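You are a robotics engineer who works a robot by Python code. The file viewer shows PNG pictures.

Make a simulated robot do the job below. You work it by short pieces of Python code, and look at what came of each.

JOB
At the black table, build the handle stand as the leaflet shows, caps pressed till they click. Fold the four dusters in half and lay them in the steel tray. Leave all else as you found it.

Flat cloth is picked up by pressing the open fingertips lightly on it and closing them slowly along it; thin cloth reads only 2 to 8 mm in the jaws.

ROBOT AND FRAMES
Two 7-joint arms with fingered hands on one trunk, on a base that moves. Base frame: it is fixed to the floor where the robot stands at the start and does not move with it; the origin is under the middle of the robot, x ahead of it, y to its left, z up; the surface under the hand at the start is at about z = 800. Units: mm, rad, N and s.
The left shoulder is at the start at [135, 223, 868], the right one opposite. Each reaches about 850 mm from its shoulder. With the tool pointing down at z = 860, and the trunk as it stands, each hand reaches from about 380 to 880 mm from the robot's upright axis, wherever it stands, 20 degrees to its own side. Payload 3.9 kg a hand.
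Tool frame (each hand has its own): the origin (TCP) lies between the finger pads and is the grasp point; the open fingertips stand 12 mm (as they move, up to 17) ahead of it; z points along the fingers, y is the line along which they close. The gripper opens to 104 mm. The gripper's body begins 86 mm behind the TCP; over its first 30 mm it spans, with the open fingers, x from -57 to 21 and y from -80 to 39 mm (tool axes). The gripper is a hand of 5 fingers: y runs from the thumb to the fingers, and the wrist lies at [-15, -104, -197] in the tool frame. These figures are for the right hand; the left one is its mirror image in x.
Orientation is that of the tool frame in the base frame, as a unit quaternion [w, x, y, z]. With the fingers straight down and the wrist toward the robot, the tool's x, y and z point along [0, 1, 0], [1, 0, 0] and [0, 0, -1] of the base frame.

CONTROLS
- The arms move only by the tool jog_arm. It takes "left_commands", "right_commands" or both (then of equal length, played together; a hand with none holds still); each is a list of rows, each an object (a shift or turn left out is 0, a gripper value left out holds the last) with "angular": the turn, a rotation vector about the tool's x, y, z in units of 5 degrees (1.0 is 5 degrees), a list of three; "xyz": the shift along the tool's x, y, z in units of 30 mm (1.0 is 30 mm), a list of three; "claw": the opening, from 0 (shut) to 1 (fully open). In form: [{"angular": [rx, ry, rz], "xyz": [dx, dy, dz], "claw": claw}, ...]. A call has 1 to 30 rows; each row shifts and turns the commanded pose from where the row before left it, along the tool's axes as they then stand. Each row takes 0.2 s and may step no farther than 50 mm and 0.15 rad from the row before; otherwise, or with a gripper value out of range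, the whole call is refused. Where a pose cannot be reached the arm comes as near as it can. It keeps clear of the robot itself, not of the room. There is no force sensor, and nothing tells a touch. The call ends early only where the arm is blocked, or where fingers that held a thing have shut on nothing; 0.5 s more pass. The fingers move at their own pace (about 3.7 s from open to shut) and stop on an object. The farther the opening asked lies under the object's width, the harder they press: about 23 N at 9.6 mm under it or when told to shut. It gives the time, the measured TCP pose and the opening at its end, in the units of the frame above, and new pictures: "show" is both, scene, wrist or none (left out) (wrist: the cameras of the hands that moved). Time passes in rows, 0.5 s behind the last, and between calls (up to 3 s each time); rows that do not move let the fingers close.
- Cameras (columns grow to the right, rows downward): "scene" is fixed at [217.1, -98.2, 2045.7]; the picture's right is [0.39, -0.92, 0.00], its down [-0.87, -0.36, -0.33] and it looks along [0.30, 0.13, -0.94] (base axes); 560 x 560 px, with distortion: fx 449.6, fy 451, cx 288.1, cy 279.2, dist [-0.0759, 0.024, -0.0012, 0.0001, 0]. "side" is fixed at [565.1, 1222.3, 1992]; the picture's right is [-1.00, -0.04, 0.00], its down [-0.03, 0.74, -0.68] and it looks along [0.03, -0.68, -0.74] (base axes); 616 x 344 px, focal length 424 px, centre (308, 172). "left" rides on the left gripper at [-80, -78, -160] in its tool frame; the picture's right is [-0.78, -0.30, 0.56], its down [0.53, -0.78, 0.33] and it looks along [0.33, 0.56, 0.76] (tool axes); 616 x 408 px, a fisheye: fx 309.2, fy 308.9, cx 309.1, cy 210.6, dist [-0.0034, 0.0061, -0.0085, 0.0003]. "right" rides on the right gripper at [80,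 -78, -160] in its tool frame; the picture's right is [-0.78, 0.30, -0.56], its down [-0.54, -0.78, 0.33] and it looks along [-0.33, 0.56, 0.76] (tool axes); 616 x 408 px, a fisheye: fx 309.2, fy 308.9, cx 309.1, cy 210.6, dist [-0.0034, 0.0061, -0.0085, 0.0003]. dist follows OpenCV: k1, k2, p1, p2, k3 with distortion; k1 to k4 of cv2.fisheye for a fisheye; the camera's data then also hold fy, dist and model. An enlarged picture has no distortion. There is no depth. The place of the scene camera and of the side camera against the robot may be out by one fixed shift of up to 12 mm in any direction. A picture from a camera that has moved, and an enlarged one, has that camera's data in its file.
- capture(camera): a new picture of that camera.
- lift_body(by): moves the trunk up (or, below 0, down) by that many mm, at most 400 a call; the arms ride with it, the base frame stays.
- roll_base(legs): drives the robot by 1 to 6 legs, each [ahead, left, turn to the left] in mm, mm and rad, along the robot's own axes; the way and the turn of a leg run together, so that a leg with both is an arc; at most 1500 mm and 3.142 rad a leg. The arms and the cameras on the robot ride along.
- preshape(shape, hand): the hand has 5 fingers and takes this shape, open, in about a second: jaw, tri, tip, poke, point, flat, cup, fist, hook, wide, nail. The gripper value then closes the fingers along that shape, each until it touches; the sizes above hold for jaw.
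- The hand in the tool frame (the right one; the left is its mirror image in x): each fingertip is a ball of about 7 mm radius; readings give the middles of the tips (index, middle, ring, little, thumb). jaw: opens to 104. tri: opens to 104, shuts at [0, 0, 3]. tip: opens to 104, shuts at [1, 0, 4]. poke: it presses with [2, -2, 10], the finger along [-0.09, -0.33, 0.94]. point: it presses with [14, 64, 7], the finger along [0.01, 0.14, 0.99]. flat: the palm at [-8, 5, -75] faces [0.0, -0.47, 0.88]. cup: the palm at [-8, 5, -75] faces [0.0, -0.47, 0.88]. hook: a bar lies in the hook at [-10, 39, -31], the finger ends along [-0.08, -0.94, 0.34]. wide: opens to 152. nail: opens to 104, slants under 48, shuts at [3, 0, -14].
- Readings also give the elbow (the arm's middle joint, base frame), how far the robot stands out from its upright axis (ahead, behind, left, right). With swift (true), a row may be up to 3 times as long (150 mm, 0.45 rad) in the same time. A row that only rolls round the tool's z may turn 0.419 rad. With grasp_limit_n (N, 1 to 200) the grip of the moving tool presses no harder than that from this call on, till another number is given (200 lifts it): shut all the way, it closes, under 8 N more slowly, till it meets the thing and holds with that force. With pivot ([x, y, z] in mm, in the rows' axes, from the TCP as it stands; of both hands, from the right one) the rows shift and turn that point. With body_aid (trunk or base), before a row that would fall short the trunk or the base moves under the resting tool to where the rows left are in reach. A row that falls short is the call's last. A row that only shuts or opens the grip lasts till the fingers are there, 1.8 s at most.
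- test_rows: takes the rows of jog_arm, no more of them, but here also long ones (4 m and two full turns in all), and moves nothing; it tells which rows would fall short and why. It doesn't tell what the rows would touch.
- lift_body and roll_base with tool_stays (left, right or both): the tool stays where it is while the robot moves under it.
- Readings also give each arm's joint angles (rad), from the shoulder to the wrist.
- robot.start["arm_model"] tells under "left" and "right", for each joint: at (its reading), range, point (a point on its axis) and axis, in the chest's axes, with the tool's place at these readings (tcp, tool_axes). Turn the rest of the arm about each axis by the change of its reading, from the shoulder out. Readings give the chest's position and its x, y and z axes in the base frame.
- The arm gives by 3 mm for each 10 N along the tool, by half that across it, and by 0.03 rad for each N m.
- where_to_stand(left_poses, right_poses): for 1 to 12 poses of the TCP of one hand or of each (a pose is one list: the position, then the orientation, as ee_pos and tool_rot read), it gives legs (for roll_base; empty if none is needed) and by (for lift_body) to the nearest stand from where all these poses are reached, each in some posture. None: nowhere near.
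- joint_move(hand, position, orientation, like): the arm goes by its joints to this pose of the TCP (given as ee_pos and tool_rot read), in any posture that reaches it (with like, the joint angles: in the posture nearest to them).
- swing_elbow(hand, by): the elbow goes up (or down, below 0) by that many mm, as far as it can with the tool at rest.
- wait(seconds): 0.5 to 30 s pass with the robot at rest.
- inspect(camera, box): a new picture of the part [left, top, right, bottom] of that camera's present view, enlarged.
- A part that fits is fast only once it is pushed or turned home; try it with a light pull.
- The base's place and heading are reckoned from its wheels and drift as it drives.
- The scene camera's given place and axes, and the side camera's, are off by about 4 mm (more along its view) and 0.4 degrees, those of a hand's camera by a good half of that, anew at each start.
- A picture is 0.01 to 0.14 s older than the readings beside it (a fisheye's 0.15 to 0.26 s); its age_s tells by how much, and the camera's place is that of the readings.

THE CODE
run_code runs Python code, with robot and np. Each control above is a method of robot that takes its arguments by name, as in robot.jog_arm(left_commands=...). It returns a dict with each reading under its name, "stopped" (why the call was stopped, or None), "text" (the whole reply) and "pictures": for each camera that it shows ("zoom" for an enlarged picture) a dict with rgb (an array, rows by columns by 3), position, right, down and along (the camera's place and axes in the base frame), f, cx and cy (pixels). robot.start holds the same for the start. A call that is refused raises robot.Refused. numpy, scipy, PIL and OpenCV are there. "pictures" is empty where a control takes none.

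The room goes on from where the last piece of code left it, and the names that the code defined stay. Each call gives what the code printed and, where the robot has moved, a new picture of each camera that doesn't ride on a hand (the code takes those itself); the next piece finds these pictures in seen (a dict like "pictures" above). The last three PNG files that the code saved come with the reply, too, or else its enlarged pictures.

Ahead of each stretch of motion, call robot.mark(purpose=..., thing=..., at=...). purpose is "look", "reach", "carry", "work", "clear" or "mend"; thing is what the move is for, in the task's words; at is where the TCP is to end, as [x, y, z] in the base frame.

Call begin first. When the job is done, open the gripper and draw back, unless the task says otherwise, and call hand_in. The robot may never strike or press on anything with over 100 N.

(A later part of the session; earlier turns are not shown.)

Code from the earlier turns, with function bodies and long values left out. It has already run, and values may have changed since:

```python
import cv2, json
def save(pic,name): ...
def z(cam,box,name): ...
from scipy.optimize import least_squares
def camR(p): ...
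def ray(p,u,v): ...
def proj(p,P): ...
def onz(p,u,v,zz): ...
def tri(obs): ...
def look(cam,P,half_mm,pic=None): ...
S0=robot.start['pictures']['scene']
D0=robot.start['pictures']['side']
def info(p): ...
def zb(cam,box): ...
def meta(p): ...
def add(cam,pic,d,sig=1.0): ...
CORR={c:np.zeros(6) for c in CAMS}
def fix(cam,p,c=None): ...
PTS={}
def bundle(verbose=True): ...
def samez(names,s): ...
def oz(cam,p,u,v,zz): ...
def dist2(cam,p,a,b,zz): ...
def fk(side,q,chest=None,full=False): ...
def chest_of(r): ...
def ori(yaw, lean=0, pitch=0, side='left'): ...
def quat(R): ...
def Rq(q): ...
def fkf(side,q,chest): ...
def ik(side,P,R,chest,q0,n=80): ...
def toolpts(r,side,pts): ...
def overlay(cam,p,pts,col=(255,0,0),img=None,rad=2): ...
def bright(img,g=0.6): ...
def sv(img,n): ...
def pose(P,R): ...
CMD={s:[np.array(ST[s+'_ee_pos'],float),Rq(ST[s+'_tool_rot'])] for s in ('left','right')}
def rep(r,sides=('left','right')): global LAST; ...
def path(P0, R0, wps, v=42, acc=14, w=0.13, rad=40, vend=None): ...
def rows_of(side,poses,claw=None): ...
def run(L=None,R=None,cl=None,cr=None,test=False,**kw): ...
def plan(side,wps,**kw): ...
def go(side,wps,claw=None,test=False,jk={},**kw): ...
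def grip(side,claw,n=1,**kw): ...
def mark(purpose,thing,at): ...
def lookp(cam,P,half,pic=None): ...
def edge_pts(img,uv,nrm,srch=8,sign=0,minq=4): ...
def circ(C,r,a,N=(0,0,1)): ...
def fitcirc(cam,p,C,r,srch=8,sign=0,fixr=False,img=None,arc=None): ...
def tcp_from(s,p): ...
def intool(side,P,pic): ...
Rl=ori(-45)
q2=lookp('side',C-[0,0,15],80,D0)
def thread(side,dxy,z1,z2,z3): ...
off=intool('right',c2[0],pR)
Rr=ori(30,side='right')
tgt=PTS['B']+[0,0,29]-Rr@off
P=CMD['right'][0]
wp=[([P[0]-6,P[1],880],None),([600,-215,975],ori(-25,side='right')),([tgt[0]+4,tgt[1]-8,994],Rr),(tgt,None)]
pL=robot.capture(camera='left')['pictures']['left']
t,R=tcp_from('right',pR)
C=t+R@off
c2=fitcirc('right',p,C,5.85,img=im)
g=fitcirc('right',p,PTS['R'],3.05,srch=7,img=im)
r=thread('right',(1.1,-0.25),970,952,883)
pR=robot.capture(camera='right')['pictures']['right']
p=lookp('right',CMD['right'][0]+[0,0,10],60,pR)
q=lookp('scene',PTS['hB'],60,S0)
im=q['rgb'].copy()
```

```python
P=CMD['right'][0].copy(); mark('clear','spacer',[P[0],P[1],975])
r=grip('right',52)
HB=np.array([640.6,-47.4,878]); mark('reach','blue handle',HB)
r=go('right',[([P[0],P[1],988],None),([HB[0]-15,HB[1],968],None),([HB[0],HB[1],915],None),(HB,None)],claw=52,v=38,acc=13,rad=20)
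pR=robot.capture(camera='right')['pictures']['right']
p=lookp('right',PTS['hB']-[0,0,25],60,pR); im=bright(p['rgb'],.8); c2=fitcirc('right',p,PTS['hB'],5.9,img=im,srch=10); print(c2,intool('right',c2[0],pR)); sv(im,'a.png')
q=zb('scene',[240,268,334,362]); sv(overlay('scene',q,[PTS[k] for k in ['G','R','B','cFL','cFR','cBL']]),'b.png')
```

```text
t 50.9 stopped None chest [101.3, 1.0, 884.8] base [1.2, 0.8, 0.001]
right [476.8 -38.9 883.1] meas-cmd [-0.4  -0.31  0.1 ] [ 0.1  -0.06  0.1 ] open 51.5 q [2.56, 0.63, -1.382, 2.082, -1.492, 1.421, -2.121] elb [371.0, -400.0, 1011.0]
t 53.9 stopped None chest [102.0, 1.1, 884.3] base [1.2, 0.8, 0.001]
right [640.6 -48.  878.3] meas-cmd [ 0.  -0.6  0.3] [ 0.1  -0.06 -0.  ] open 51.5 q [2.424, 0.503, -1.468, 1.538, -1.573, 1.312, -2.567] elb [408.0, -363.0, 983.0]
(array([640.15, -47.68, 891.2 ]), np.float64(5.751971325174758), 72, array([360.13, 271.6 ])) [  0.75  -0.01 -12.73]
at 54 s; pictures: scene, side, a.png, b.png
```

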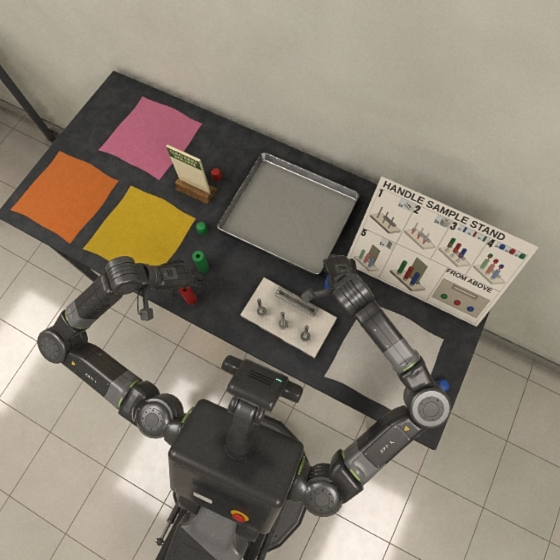

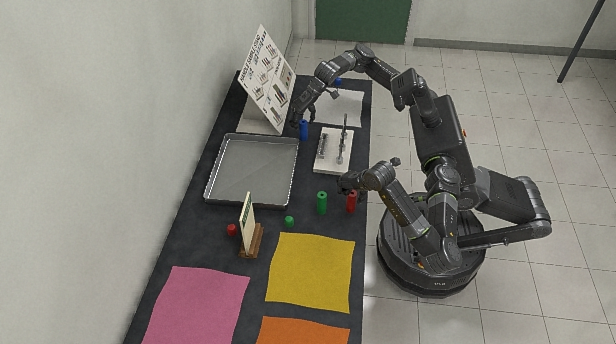

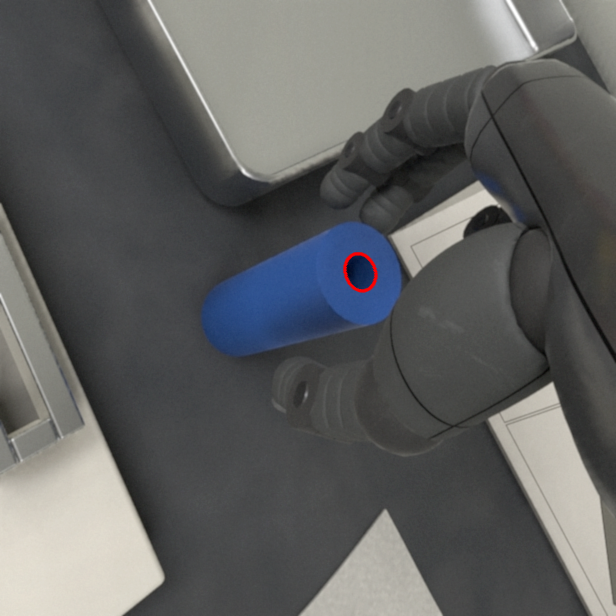

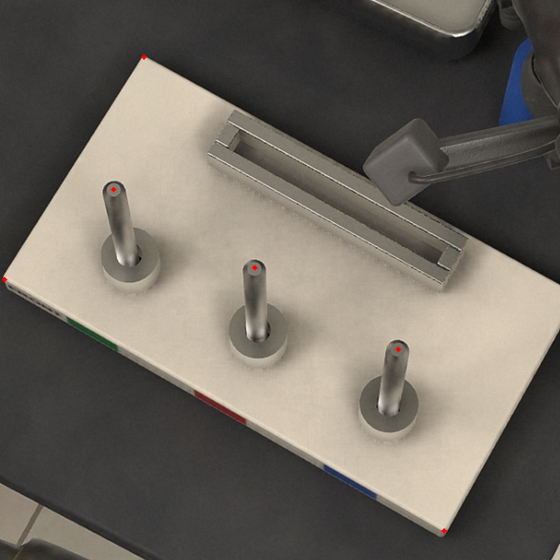

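```python
r=grip('right',0,grasp_limit_n=12); print(r['right_fingertips'])
assert 15<r['right_opening']<34
tgt=PTS['B']+[0,0,10+77.3]+[0.5,-0.7,0]; mark('carry','blue handle',[tgt[0],tgt[1],919])
P=CMD['right'][0]
r=go('right',[([P[0],P[1],930],None),([560,-44,1045],None),([tgt[0]+6,tgt[1],1050],None),(tgt,None)],v=36,acc=12,rad=40); print(r['right_fingertips'])
pR=robot.capture(camera='right')['pictures']['right']
t,R=tcp_from('right',pR); C=t+R@np.array([.7,0,-12.7])
p=lookp('right',C-[0,0,50],50,pR); sv(bright(p['rgb'],.8),'a.png')
q2=lookp('side',C-[0,0,70],90,D0); sv(bright(q2['rgb'],.8),'b.png')
q=lookp('scene',C-[0,0,70],110,S0); sv(bright(q['rgb'],.8),'c.png')
```

```text
t 55.8 stopped None chest [102.1, 1.1, 884.3] base [1.2, 0.8, 0.001]
right [640.5 -47.9 878.3] meas-cmd [-0.1 -0.5  0.3] [ 0.1  -0.06  0.1 ] open 23.4 q [2.426, 0.503, -1.468, 1.538, -1.573, 1.314, -2.567] elb [408.0, -363.0, 983.0]
[[9.4, 16.4, 3.7], [-8.6, 17.3, 3.1], [-25.1, -7.5, -60.2], [-35.6, -8.2, -66.0], [-1.4, -21.5, 3.0]]
t 58.2 stopped None chest [101.4, 1.1, 884.9] base [1.2, 0.8, 0.001]
right [ 477.   -38.9 1036.2] meas-cmd [-0.33 -0.91  0.5 ] [ 0.2  -0.11 -0.  ] open 21.1 q [2.768, 0.489, -1.258, 1.628, -1.288, 1.653, -2.351] elb [351.0, -360.0, 1074.0]
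[[9.4, 16.4, 3.7], [-8.9, 16.5, 5.0], [-24.6, -4.1, -66.2], [-36.2, -4.4, -71.0], [-1.4, -21.5, 3.0]]
at 58 s; pictures: scene, side, a.png, b.png, c.png
```

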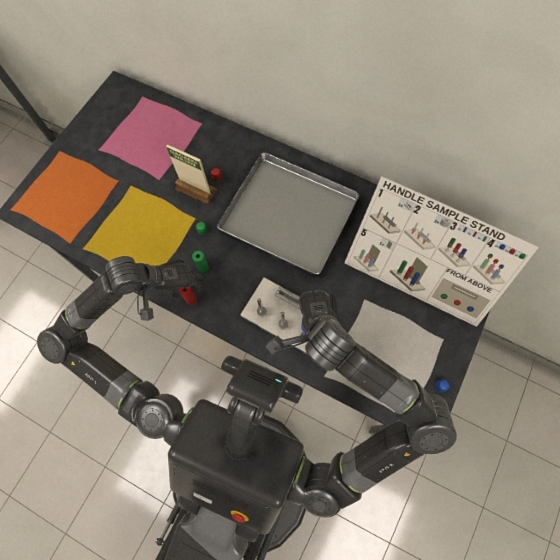

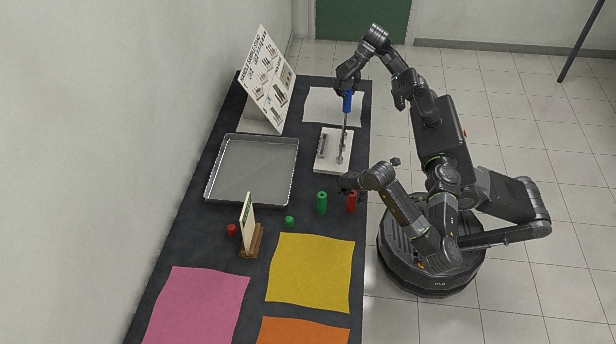

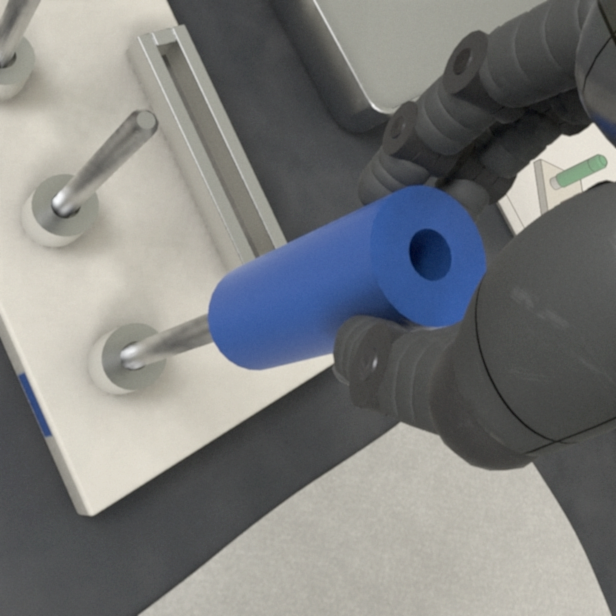

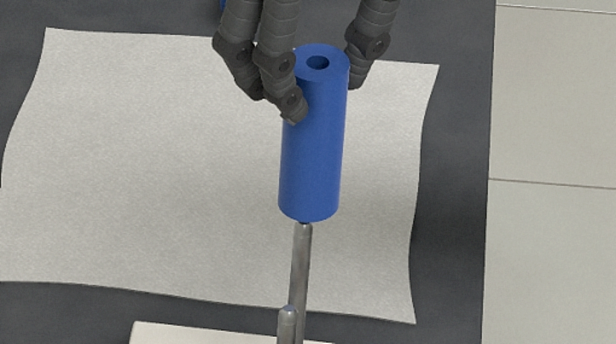

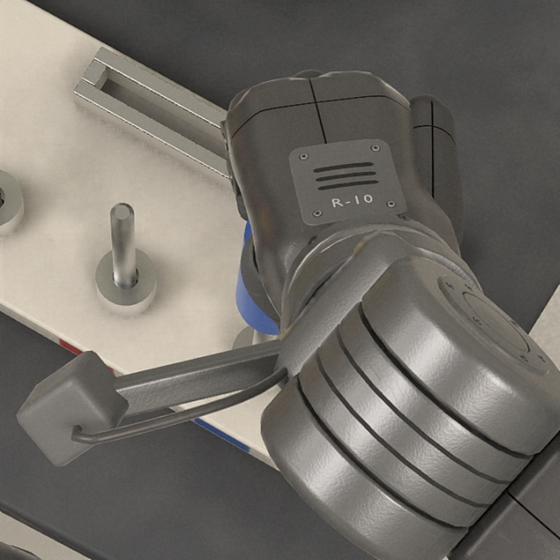

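```python
def cyl_model(q,T,N,rad,L,hole):
    # returns image points and outward normals of silhouette (+ top hole)
    a=np.linspace(0,2*np.pi,90,endpoint=False); B=T-N*L
    ct=circ(T,rad,a,N); cb=circ(B,rad,a,N); rv=(ct-T)/rad; cam=q['position']
    facing=((cam-ct)*rv).sum(1)>0
    d=cam-T; d-=d@N*N; D=np.linalg.norm(d); d/=D; e=np.cross(N,d); al=np.arccos(rad/D)
    P=[];Tn=[]
    b=np.linspace(-al,al,26); v=np.cos(b)[:,None]*d+np.sin(b)[:,None]*e; P.append(B+rad*v); Tn.append(np.cross(N,v))
    b=np.linspace(al,2*np.pi-al,30); v=np.cos(b)[:,None]*d+np.sin(b)[:,None]*e; P.append(T+rad*v); Tn.append(np.cross(N,v))
    for s in (-1,1):
        v=np.cos(al)*d+s*np.sin(al)*e; P.append(T+rad*v-np.linspace(2,L-2,22)[:,None]*N); Tn.append(np.tile(N,(22,1)))
    if hole:
        b=np.linspace(0,2*np.pi,24,endpoint=False); v=np.cos(b)[:,None]*d+np.sin(b)[:,None]*e; P.append(T+hole*v); Tn.append(np.cross(N,v))
    P=np.vstack(P);Tn=np.vstack(Tn); uv=proj(q,P); t=proj(q,P+Tn*.1)-uv; n=np.stack([t[:,1],-t[:,0]],1); n/=np.linalg.norm(n,axis=1)[:,None]
    return uv,n
def fitcyl(views,T,rad=15.9,L=90,hole=5.8,zsig=0.7,s0=12,draw=True):
    x=np.array([*T,0,0.]); qs=[fix(c,p) for c,p in views]; z0=T[2]
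    def N_(x): n=np.array([x[3]/L,x[4]/L,1]); return n/np.linalg.norm(n)
    for srch in (s0,8,5,3):
        E=[]
        for q in qs:
            uv,n=cyl_model(q,x[:3],N_(x),rad,L,hole); e,ok=edge_pts(q['rgb'],uv,n,srch); E.append((e,ok))
        def f(x):
            r=[[(x[2]-z0)/zsig*3]]
            for q,(e,ok) in zip(qs,E):
                uv,n=cyl_model(q,x[:3],N_(x),rad,L,hole); r.append((((e-uv)*n).sum(1))[ok])
            return np.concatenate(r)
        x=least_squares(f,x,loss='cauchy',f_scale=max(.7,srch/6)).x
    ims=[]
    for q,(e,ok) in zip(qs,E):
        uv,n=cyl_model(q,x[:3],N_(x),rad,L,hole); im=bright(q['rgb'],.8)
        for a,b,o,nn in zip(uv,e,ok,n): cv2.circle(im,(int(a[0]*16),int(a[1]*16)),18,(0,255,0) if o and abs((b-a)@nn)<1 else (255,0,0),-1,cv2.LINE_AA,4)
        ims.append(im)
    return x[:3],x[:3]-N_(x)*L,ims
for v in ([('right',p)],[('side',q2)],[('right',p),('side',q2)]):
    T,B,ims=fitcyl(v,C); print(T,B)
print(C,PTS['B']); g=fitcirc('right',p,PTS['R'],3.05,srch=6); print(g[0]-PTS['R'])
sv(overlay('right',p,[PTS['B']+[0,0,-d] for d in range(0,110,10)],(255,255,0),ims[0],1.2),'a.png'); sv(overlay('side',q2,[PTS['B']+[0,0,-d] for d in range(0,110,10)],(255,255,0),ims[1],1.2),'b.png')
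```

```text
[ 475.48  -39.3  1048.9 ] [474.77 -38.95 958.91]
[ 475.95  -40.35 1049.05] [474.99 -40.3  959.05]
[ 475.5   -39.34 1048.96] [474.88 -38.98 958.97]
[ 476.58  -38.53 1049.06] [476.83 -37.29 948.4 ]
[-0.47  1.31  0.  ]
at 58 s; pictures: a.png, b.png
```

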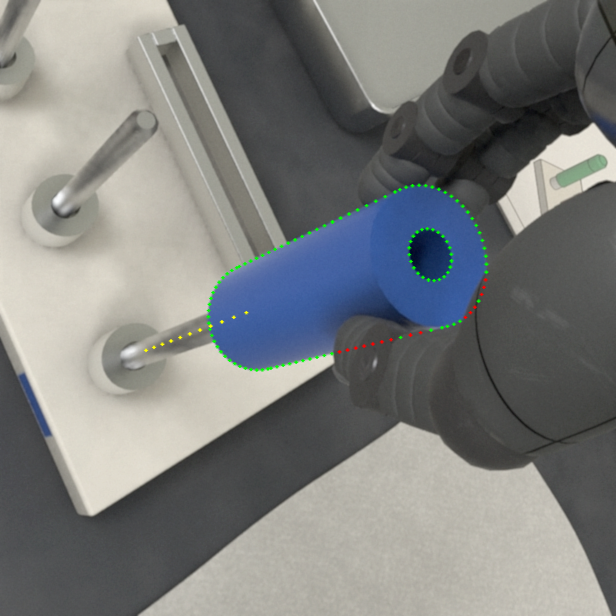

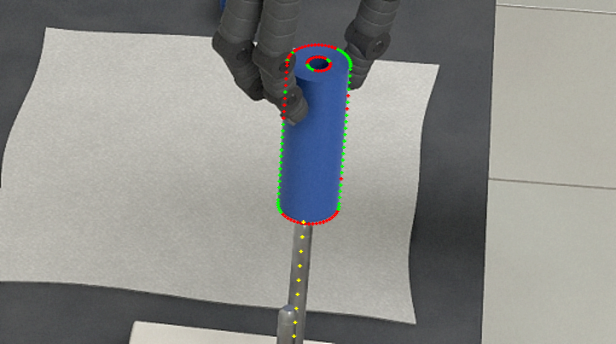

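```python
print(g[3],proj(fix('right',p),PTS['R']))
r=thread('right',(1.7,2.4),1031,1012,920); print(r['right_fingertips'])
pR=robot.capture(camera='right')['pictures']['right']
t,R=tcp_from('right',pR); C=t+R@np.array([0,-1,-12.7])
p=lookp('right',C-[0,0,30],60,pR); T,B,ims=fitcyl([('right',p)],C); print(T,B); sv(ims[0],'a.png')
q2=lookp('side',C-[0,0,40],90,D0); sv(bright(q2['rgb'],.8),'b.png')
```

```text
[151.39 109.5 ] [154.76 112.39]
t 60.9 stopped None chest [100.4, 0.9, 885.8] base [1.2, 0.8, 0.001]
right [478.2 -35.9 920.3] meas-cmd [-0.83 -0.31  0.3 ] [ 0.2  -0.11 -0.  ] open 20.8 q [2.571, 0.588, -1.304, 1.984, -1.45, 1.503, -2.168] elb [374.0, -388.9, 1020.0]
[[9.4, 16.4, 3.7], [-8.9, 16.5, 5.0], [-25.8, -4.2, -65.1], [-36.2, -4.4, -71.0], [-0.2, -20.9, 3.1]]
[477.85 -36.57 931.18] [476.8  -36.31 841.19]
at 61 s; pictures: scene, side, a.png, b.png
```

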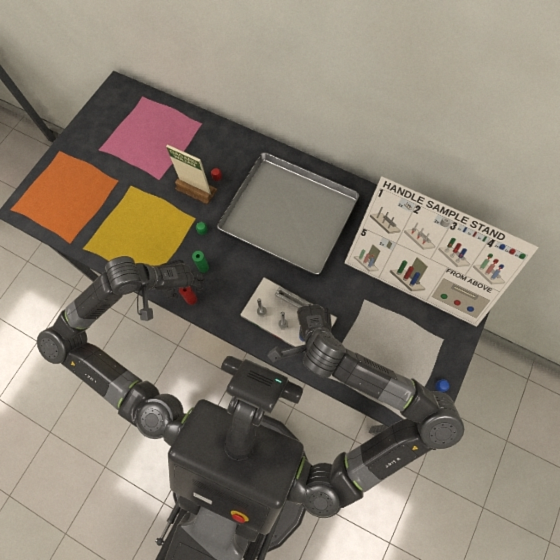

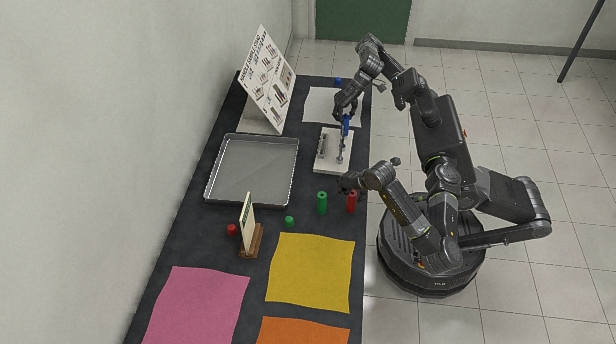

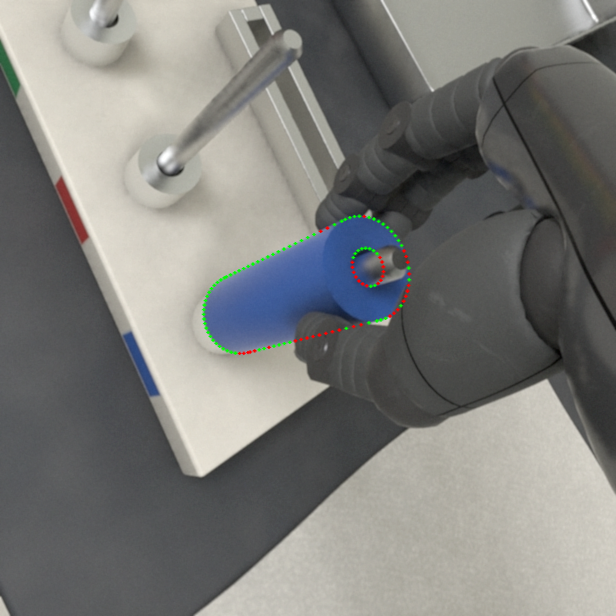

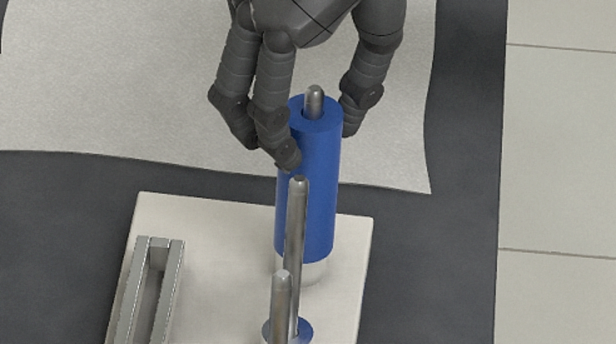

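```python
im=overlay('right',p,[PTS[k] for k in ['G','R','B','cFR','slot1','slot2']]+[PTS[k]+[0,0,20] for k in ['Gb','Rb']],(255,0,0),bright(p['rgb'],.8)); sv(im,'a.png')
q=zb('scene',[240,268,334,362]); sv(overlay('scene',q,[PTS[k] for k in ['G','R','B','cFL','cFR','cBL']]),'b.png')
sv(overlay('side',q2,[PTS[k] for k in ['G','R','B','cBR','cFR']],(255,0,0),bright(q2['rgb'],.8)),'c.png')
```

```text
at 61 s; pictures: a.png, b.png, c.png
```

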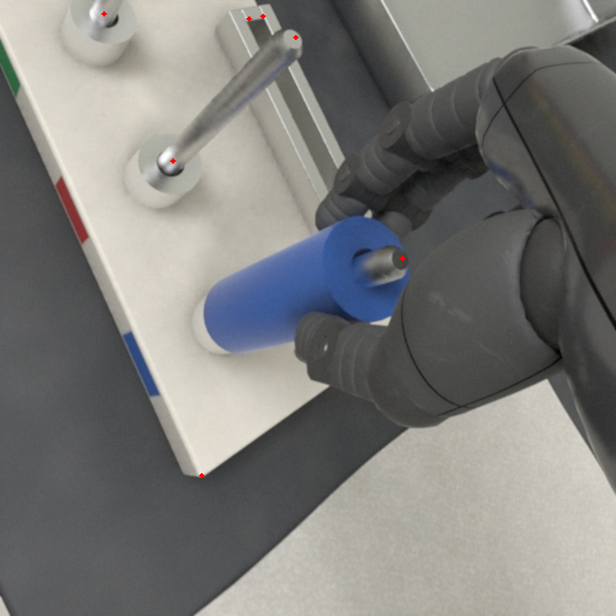

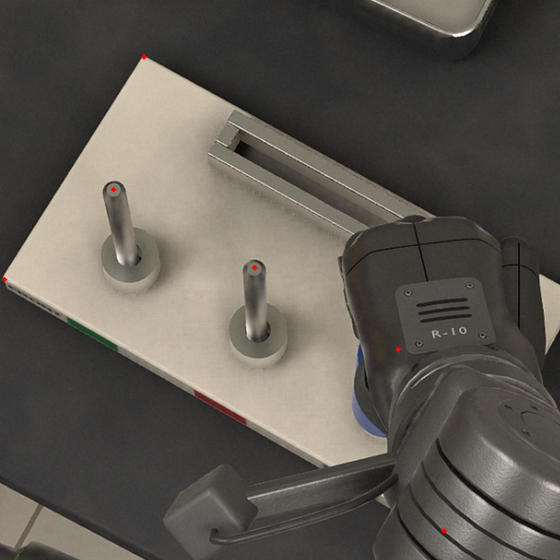

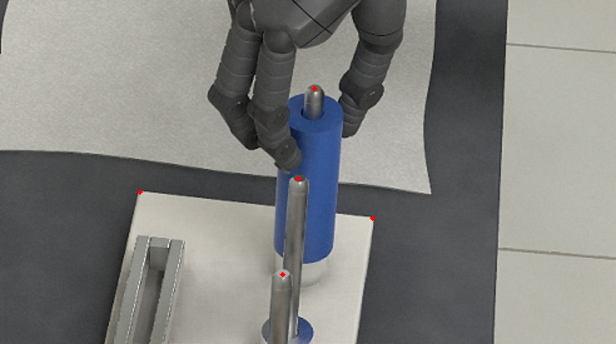

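```python
add('right',p,dict(R=(293.5,40),B=(400.5,260),cFR=(202,475),slot1=(250,20),slot2=(265,16)),1.5)
P=CMD['right'][0].copy(); mark('clear','blue handle',[P[0],P[1],975])
r=grip('right',54)
CB=np.array([499.3,-428.5,862]); mark('reach','blue cap',[CB[0],CB[1],815])
r=go('right',[([P[0],P[1],990],None),([CB[0]-2,CB[1]+60,950],ori(0,side='right')),(CB,None)],claw=54,v=40,acc=13,rad=25)
pR=robot.capture(camera='right')['pictures']['right']
p=lookp('right',PTS['capB']-[0,0,10],40,pR); sv(overlay('right',p,[PTS['capB']],img=bright(p['rgb'],.8)),'a.png'); pcapB=p
q2=lookp('side',PTS['capG']-[0,0,10],50,D0); sv(bright(q2['rgb'],.8),'b.png')
pL=robot.capture(camera='left')['pictures']['left']
p=lookp('left',PTS['hR']-[0,0,25],60,pL); T,B,ims=fitcyl([('left',p)],PTS['hR']); print(T,B,intool('left',T,pL)); sv(ims[0],'c.png')
```

```text
t 62.6 stopped None chest [101.0, 1.1, 885.5] base [1.2, 0.8, 0.001]
right [478.7 -36.3 920.3] meas-cmd [-0.33 -0.71  0.3 ] [ 0.1  -0.06  0.1 ] open 53.8 q [2.571, 0.59, -1.302, 1.983, -1.449, 1.504, -2.169] elb [374.0, -389.0, 1019.0]
t 66.6 stopped None chest [101.2, -0.2, 883.9] base [1.2, 0.8, 0.001]
right [ 498.4 -429.2  862.4] meas-cmd [-0.9 -0.7  0.4] [ 0.24 -0.08  0.  ] open 53.8 q [2.473, 1.518, -1.356, 1.937, -1.576, 1.58, -2.721] elb [166.0, -549.0, 887.0]
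[456.51 308.96 891.16] [457.33 308.92 801.16] [  0.26  -2.26 -14.39]
at 67 s; pictures: scene, side, a.png, b.png, c.png
```

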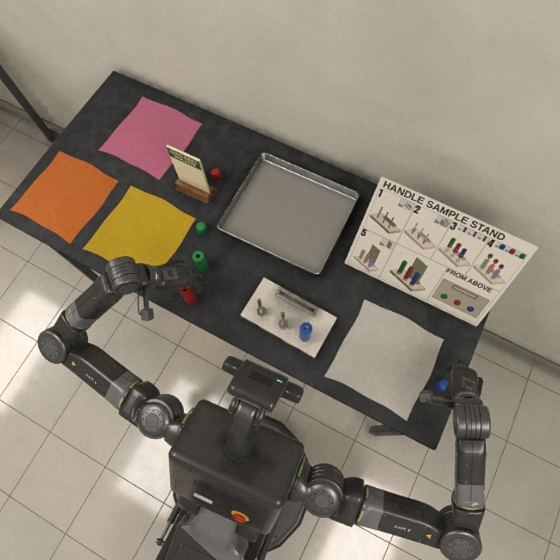

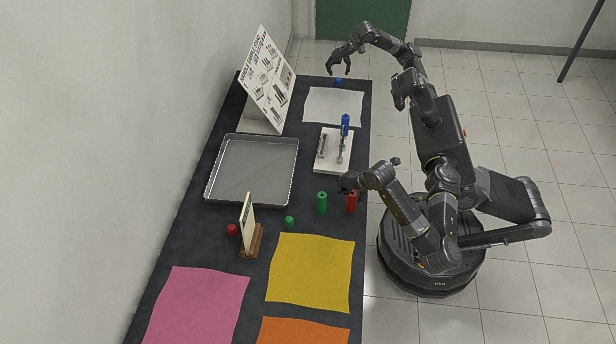

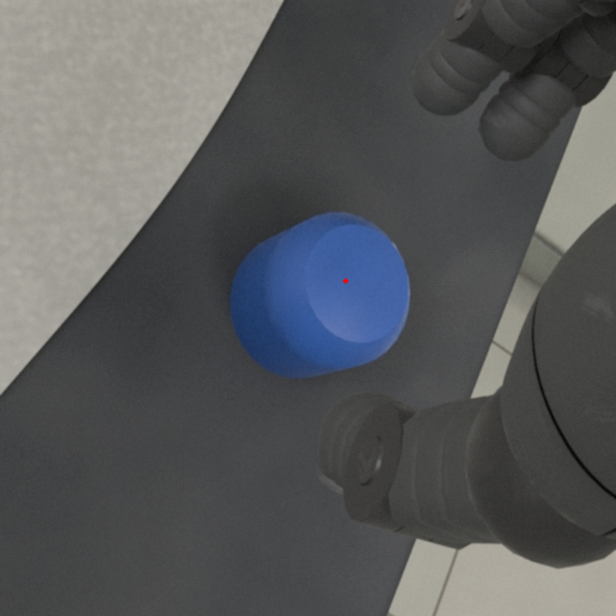

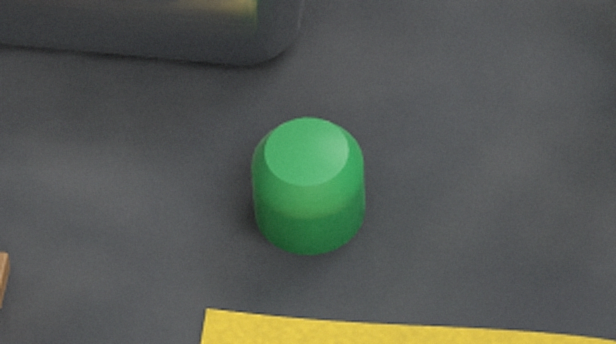

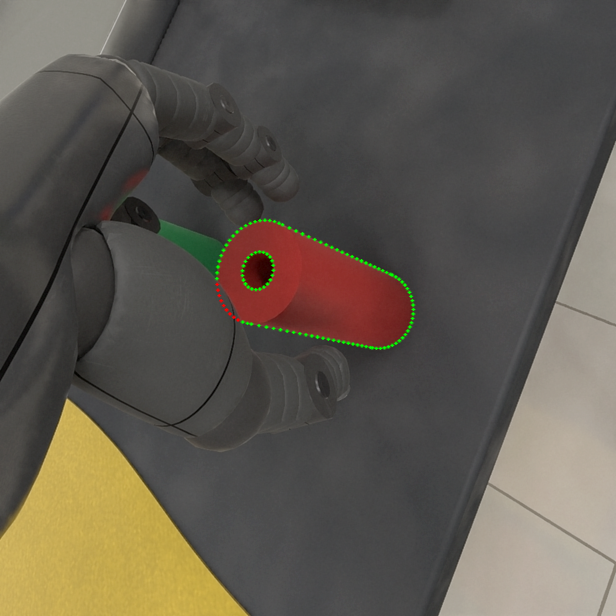

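```python
bundle(False); print({k:PTS[k] for k in ['G','R','B','cFL','hG','hR']}); print({k:np.r_[v[:3],np.degrees(v[3:])] for k,v in CORR.items()})
mark('reach','red handle',CMD['left'][0])
r=grip('left',0,grasp_limit_n=12); print(r['left_fingertips'])
assert 15<r['left_opening']<34
off=np.array([0.3,-2.4,-14.3]); tgt=PTS['R']+[0,0,100]-Rl@off; mark('carry','red handle',[tgt[0],tgt[1],918])
P=CMD['left'][0]
r=go('left',[([P[0],P[1],940],None),([470,200,1050],None),([tgt[0],tgt[1]+8,1050],None),(tgt,None)],v=38,acc=12,rad=40); print(r['left_fingertips'])
pL=robot.capture(camera='left')['pictures']['left']
t,R=tcp_from('left',pL); C=t+R@off
p=lookp('left',C-[0,0,50],58,pL); q2=lookp('side',C-[0,0,70],90,D0)
for v in ([('side',q2)],[('left',p)]):
    T,B,ims=fitcyl(v,C); print(T,B)
    sv(overlay(v[0][0],v[0][1],[PTS['R']+[0,0,-d] for d in range(0,110,10)]+[PTS['G'],PTS['B']],(255,255,0),ims[0],1.2),v[0][0]+'.png')
print(C,PTS['R'])
```

```text
{'G': array([494.88, 101.32, 947.72]), 'R': array([486.27,  31.89, 947.74]), 'B': array([477.09, -37.62, 947.71]), 'cFL': array([466.38, 153.78, 821.82]), 'hG': array([559.74, 320.6 , 890.44]), 'hR': array([457.89, 308.64, 890.4 ])}
{'scene': array([-0.55,  2.27,  0.97, -0.41,  0.09,  0.04]), 'side': array([-1.65,  3.24, -2.37,  0.09,  0.01, -0.17]), 'left': array([-0.56, -1.64,  2.97, -0.  , -0.12, -0.11]), 'right': array([-1.47,  0.86, -5.19,  0.15, -0.07,  0.12])}
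t 69.2 stopped None chest [101.2, -0.2, 883.9] base [1.2, 0.8, 0.001]
left [458.  308.7 876.8] meas-cmd [ 0.7  0.1 -0.2] [ 0.04 -0.11 -0.08] open 18.8 q [2.314, 1.41, -1.133, 2.011, 1.998, -1.534, -0.04] elb [200.0, 544.0, 895.0]
[[-9.2, 15.8, 3.8], [7.7, 16.1, 4.1], [25.2, -6.7, -65.4], [37.4, -5.6, -70.0], [0.0, -21.1, 3.4]]
t 72.8 stopped None chest [101.6, -1.3, 884.2] base [1.2, 0.8, 0.001]
left [ 488.    30.5 1033.9] meas-cmd [0.24 0.52 0.46] [-0.11 -0.04  0.03] open 18.8 q [2.676, 0.475, -1.189, 1.562, 1.892, -1.611, 0.517] elb [370.0, 356.0, 1054.0]
[[-9.2, 15.8, 3.8], [7.7, 16.1, 4.1], [24.5, -4.7, -65.2], [37.3, -4.8, -71.6], [0.0, -21.1, 3.4]]
[ 488.49   33.67 1048.27] [487.48  33.79 958.28]
[ 488.24   32.23 1047.41] [487.88  32.48 957.41]
[ 486.55   31.9  1048.28] [486.27  31.89 947.74]
at 73 s; pictures: scene, side, side.png, left.png
```

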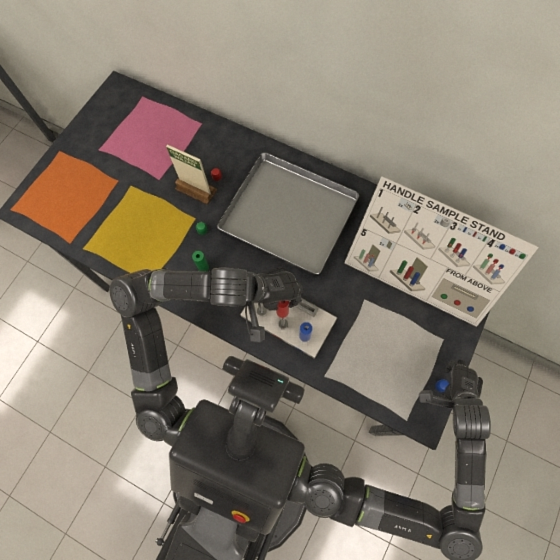

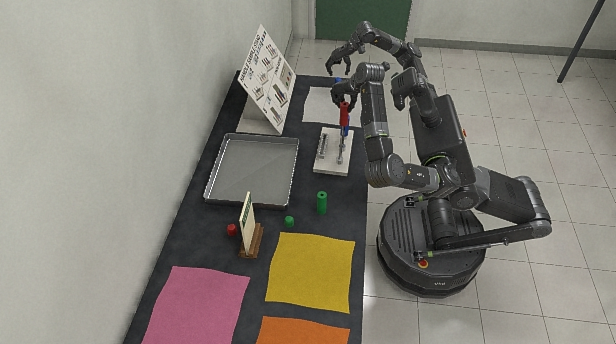

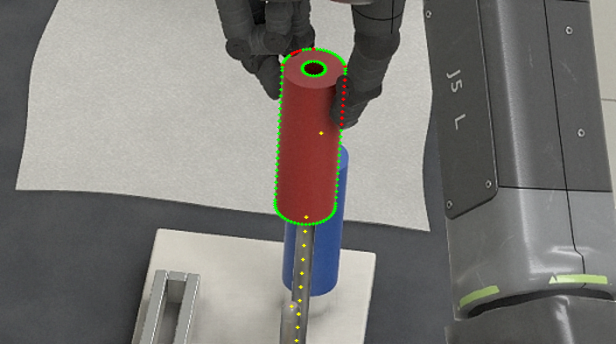

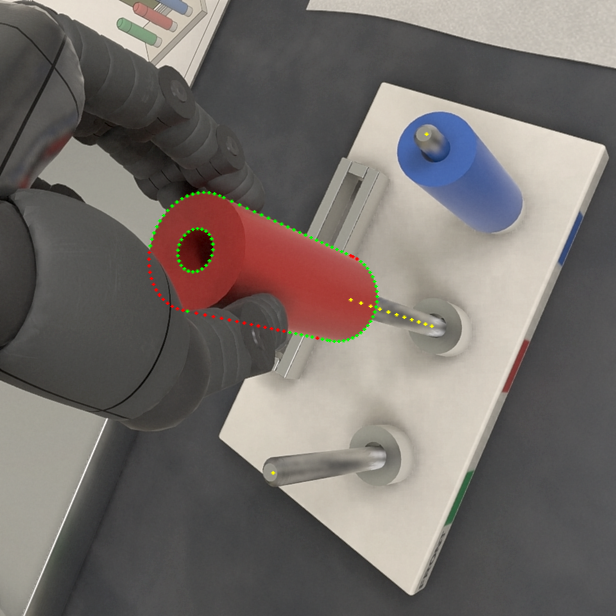

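```python
r=thread('left',(-1.5,-0.7),1029,1010,918); print(r['left_fingertips'])
pL=robot.capture(camera='left')['pictures']['left']
t,R=tcp_from('left',pL); C=t+R@off
p=lookp('left',C-[0,0,30],60,pL); T,B,ims=fitcyl([('left',p)],C); print(T,B); sv(ims[0],'a.png')
```

```text
t 75.4 stopped None chest [101.3, -1.2, 884.7] base [1.2, 0.8, 0.001]
left [486.8  29.9 918.5] meas-cmd [0.54 0.62 0.5 ] [-0.06 -0.15  0.03] open 19.5 q [2.512, 0.607, -1.281, 1.925, 1.763, -1.408, 0.661] elb [380.0, 394.0, 1003.0]
[[-8.7, 13.9, 3.7], [7.7, 16.1, 4.1], [24.5, -4.7, -65.2], [37.3, -4.8, -71.6], [0.0, -21.1, 3.4]]
[492.73  31.3  925.69] [488.59  31.96 835.78]
at 75 s; pictures: scene, side, a.png
```

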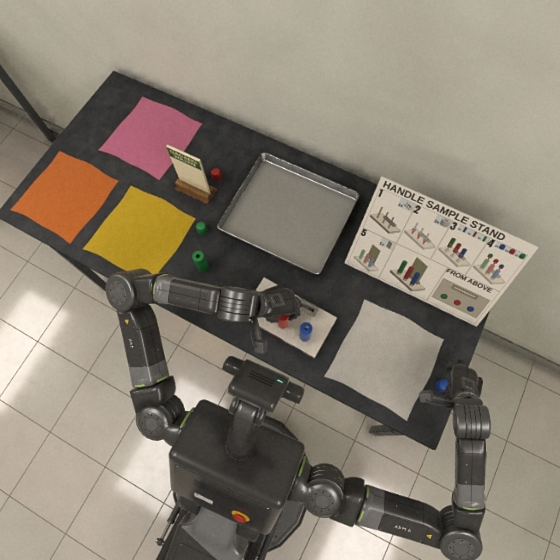

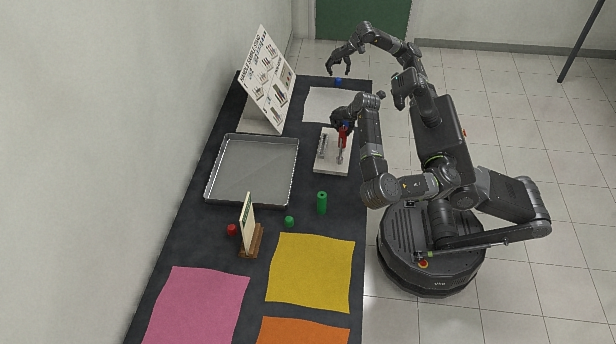

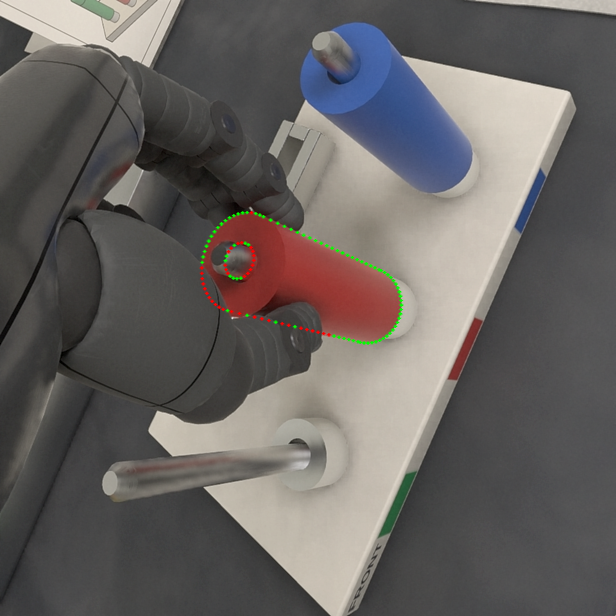

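```python
P=CMD['left'][0].copy(); mark('clear','red handle',[P[0],P[1],975])
r=grip('left',52)
HG=np.array([559.7,319.8,877.5]); mark('reach','green handle',HG)
r=go('left',[([P[0],P[1],990],None),([HG[0]-5,HG[1]-18,975],None),([HG[0],HG[1],915],None),(HG,None)],claw=52,v=40,acc=13,rad=20)
pL=robot.capture(camera='left')['pictures']['left']
p=lookp('left',PTS['hG']-[0,0,25],60,pL); T,B,ims=fitcyl([('left',p)],PTS['hG'],zsig=.2); o=intool('left',T,pL); print(T,B,o); sv(ims[0],'a.png')
assert np.hypot(o[0],o[1]+1)<3.5
r=grip('left',0,grasp_limit_n=12); print(r['left_fingertips'])
assert 15<r['left_opening']<34
off=np.array([0.6,-1.5,o[2]]); tgt=PTS['G']+[0,0,100]-Rl@off; mark('carry','green handle',[tgt[0],tgt[1],918])
P=CMD['left'][0]
r=go('left',[([P[0],P[1],940],None),([520,200,1050],None),([tgt[0]+2,tgt[1]+8,1050],None),(tgt,None)],v=38,acc=12,rad=40); print(r['left_fingertips'])
pL=robot.capture(camera='left')['pictures']['left']
t,R=tcp_from('left',pL); C=t+R@off
p=lookp('left',C-[0,0,50],58,pL); q2=lookp('side',C-[0,0,70],90,D0)
for v in ([('side',q2)],[('left',p)]):
    T,B,ims=fitcyl(v,C,zsig=.3); print(T,B)
    sv(overlay(v[0][0],v[0][1],[PTS['G']+[0,0,-d] for d in range(0,110,10)]+[PTS['R'],PTS['B']],(255,255,0),ims[0],1.2),v[0][0]+'.png')
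print(C,PTS['G'])
```

```text
t 77.1 stopped None chest [101.4, -1.2, 884.7] base [1.2, 0.8, 0.001]
left [486.6  29.7 918.4] meas-cmd [0.34 0.42 0.4 ] [-0.06 -0.15 -0.08] open 52.1 q [2.512, 0.606, -1.281, 1.925, 1.765, -1.408, 0.661] elb [380.0, 394.0, 1003.0]
t 81.0 stopped None chest [101.4, -0.3, 884.2] base [1.2, 0.8, 0.001]
left [560.3 320.  877.5] meas-cmd [0.6 0.2 0. ] [ 0.04 -0.11  0.03] open 52.1 q [2.276, 1.187, -1.203, 1.669, 1.883, -1.513, -0.199] elb [269.0, 520.0, 908.0]
[559.13 319.24 890.45] [559.78 319.27 800.45] [ -0.96  -0.62 -12.96]
t 83.1 stopped None chest [101.4, -0.2, 884.2] base [1.2, 0.8, 0.001]
left [560.2 320.1 877.4] meas-cmd [ 0.5  0.3 -0.1] [ 0.04 -0.11  0.03] open 19.1 q [2.276, 1.187, -1.203, 1.669, 1.883, -1.513, -0.199] elb [269.0, 520.0, 908.0]
[[-9.2, 15.4, 3.6], [7.5, 16.8, 4.0], [23.9, -6.9, -60.7], [35.3, -7.9, -66.7], [-0.5, -23.1, 2.8]]
t 86.7 stopped None chest [101.3, -1.0, 884.8] base [1.2, 0.8, 0.001]
left [ 495.6  101.5 1034.9] meas-cmd [0.08 1.67 0.14] [-0.06 -0.15  0.03] open 20.1 q [2.651, 0.637, -1.168, 1.588, 1.927, -1.662, 0.396] elb [353.0, 403.0, 1034.0]
[[-9.2, 15.4, 3.6], [8.7, 16.5, 6.0], [24.6, -4.5, -65.0], [37.2, -4.4, -71.6], [-0.2, -21.6, 3.1]]
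[ 495.26  102.1  1047.8 ] [492.81 100.73 957.85]
[ 494.76  103.11 1047.81] [492.98 101.68 957.84]
[ 494.89  102.43 1047.8 ] [494.88 101.32 947.72]
at 87 s; pictures: scene, side, a.png, side.png, left.png
```

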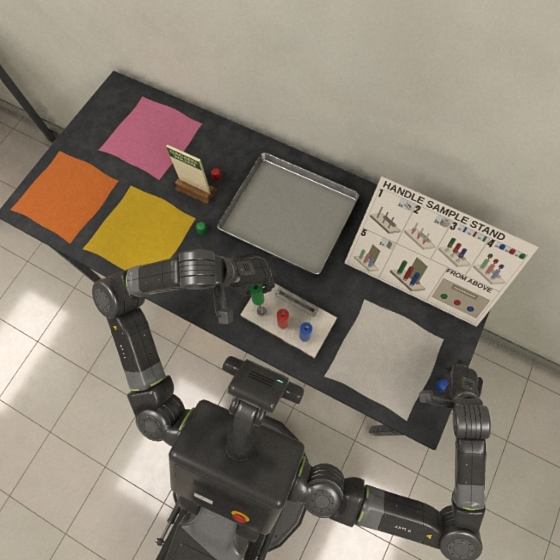

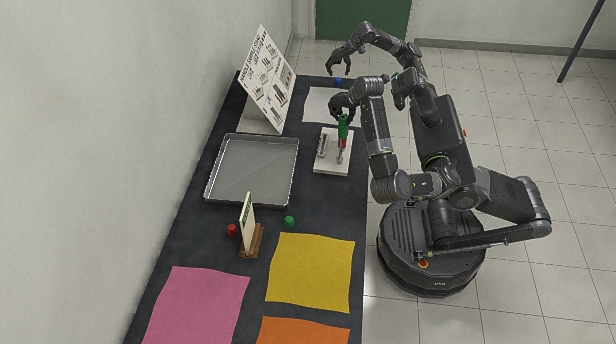

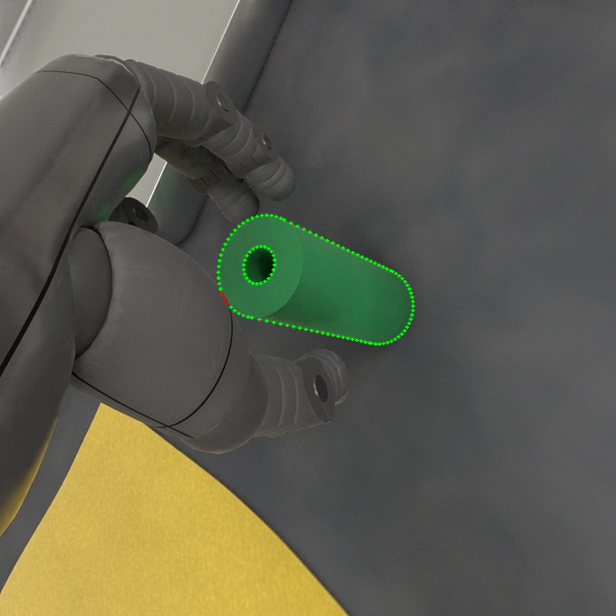

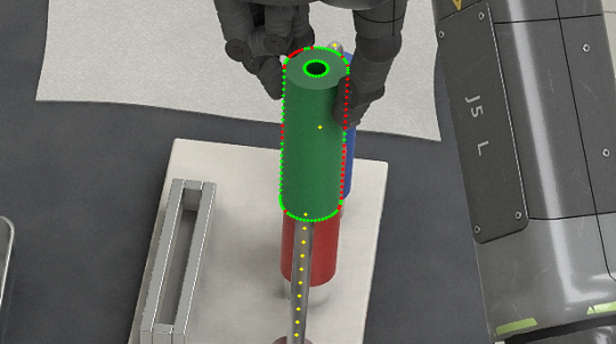

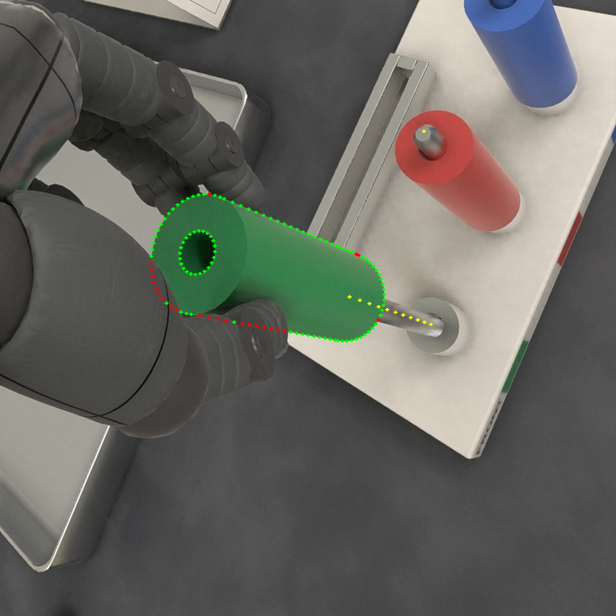

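```python
P=CMD['left'][0].copy(); A=P+[1.7,0.1,0]; E=P+[0.3,-0.8,0]
ps=plan('left',[([A[0],A[1],1030],None),([A[0],A[1],1012],None)],v=6,acc=4,vend=6,rad=2)
ps+=path(*ps[-1],[([E[0],E[1],985],None),([E[0],E[1],919],None)],v=20,acc=10)
r=run(L=ps); print(r['left_fingertips'])
pL=robot.capture(camera='left')['pictures']['left']
p=lookp('left',CMD['left'][0]-[0,0,20],60,pL); sv(overlay('left',p,[PTS[k] for k in 'GRB'],img=bright(p['rgb'],.8)),'a.png')
q=lookp('scene',PTS['capG']-[0,0,10],60,S0); im=q['rgb'].copy(); print(fitcirc('scene',q,PTS['capG'],12,img=im,srch=6),PTS['capG']); 
a=np.linspace(0,6.28,50); im=overlay('scene',q,circ([*PTS['capG'][:2],800.5],15.9,a),(255,255,0),im,1); sv(im,'b.png')
im=bright(pcapB['rgb'],.8); c=fitcirc('right',pcapB,PTS['capB']+[0,-1,0],12,img=im,srch=12); print(c,PTS['capB']); im=overlay('right',pcapB,circ([*c[0][:2],800.5],15.9,a),(255,255,0),im,1); sv(im,'c.png')
```

```text
t 89.3 stopped None chest [101.0, -0.9, 885.3] base [1.2, 0.8, 0.001]
left [495.8  99.7 919.4] meas-cmd [-0.02  0.67  0.4 ] [-0.06 -0.15  0.03] open 20.1 q [2.452, 0.789, -1.218, 1.948, 1.808, -1.461, 0.503] elb [354.0, 442.0, 975.0]
[[-9.2, 15.4, 3.6], [8.7, 16.5, 6.0], [24.6, -4.5, -65.0], [37.2, -4.4, -71.6], [-0.2, -21.6, 3.1]]
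(array([668.77, 378.86, 828.62]), np.float64(11.989070761977741), 58, array([269.5 , 258.07])) [668.7  378.95 828.62]
(array([ 499.67, -431.78,  828.1 ]), np.float64(12.099060889850909), 51, array([358.62, 281.95])) [ 498.33 -429.95  828.1 ]
at 89 s; pictures: scene, side, a.png, b.png, c.png
```

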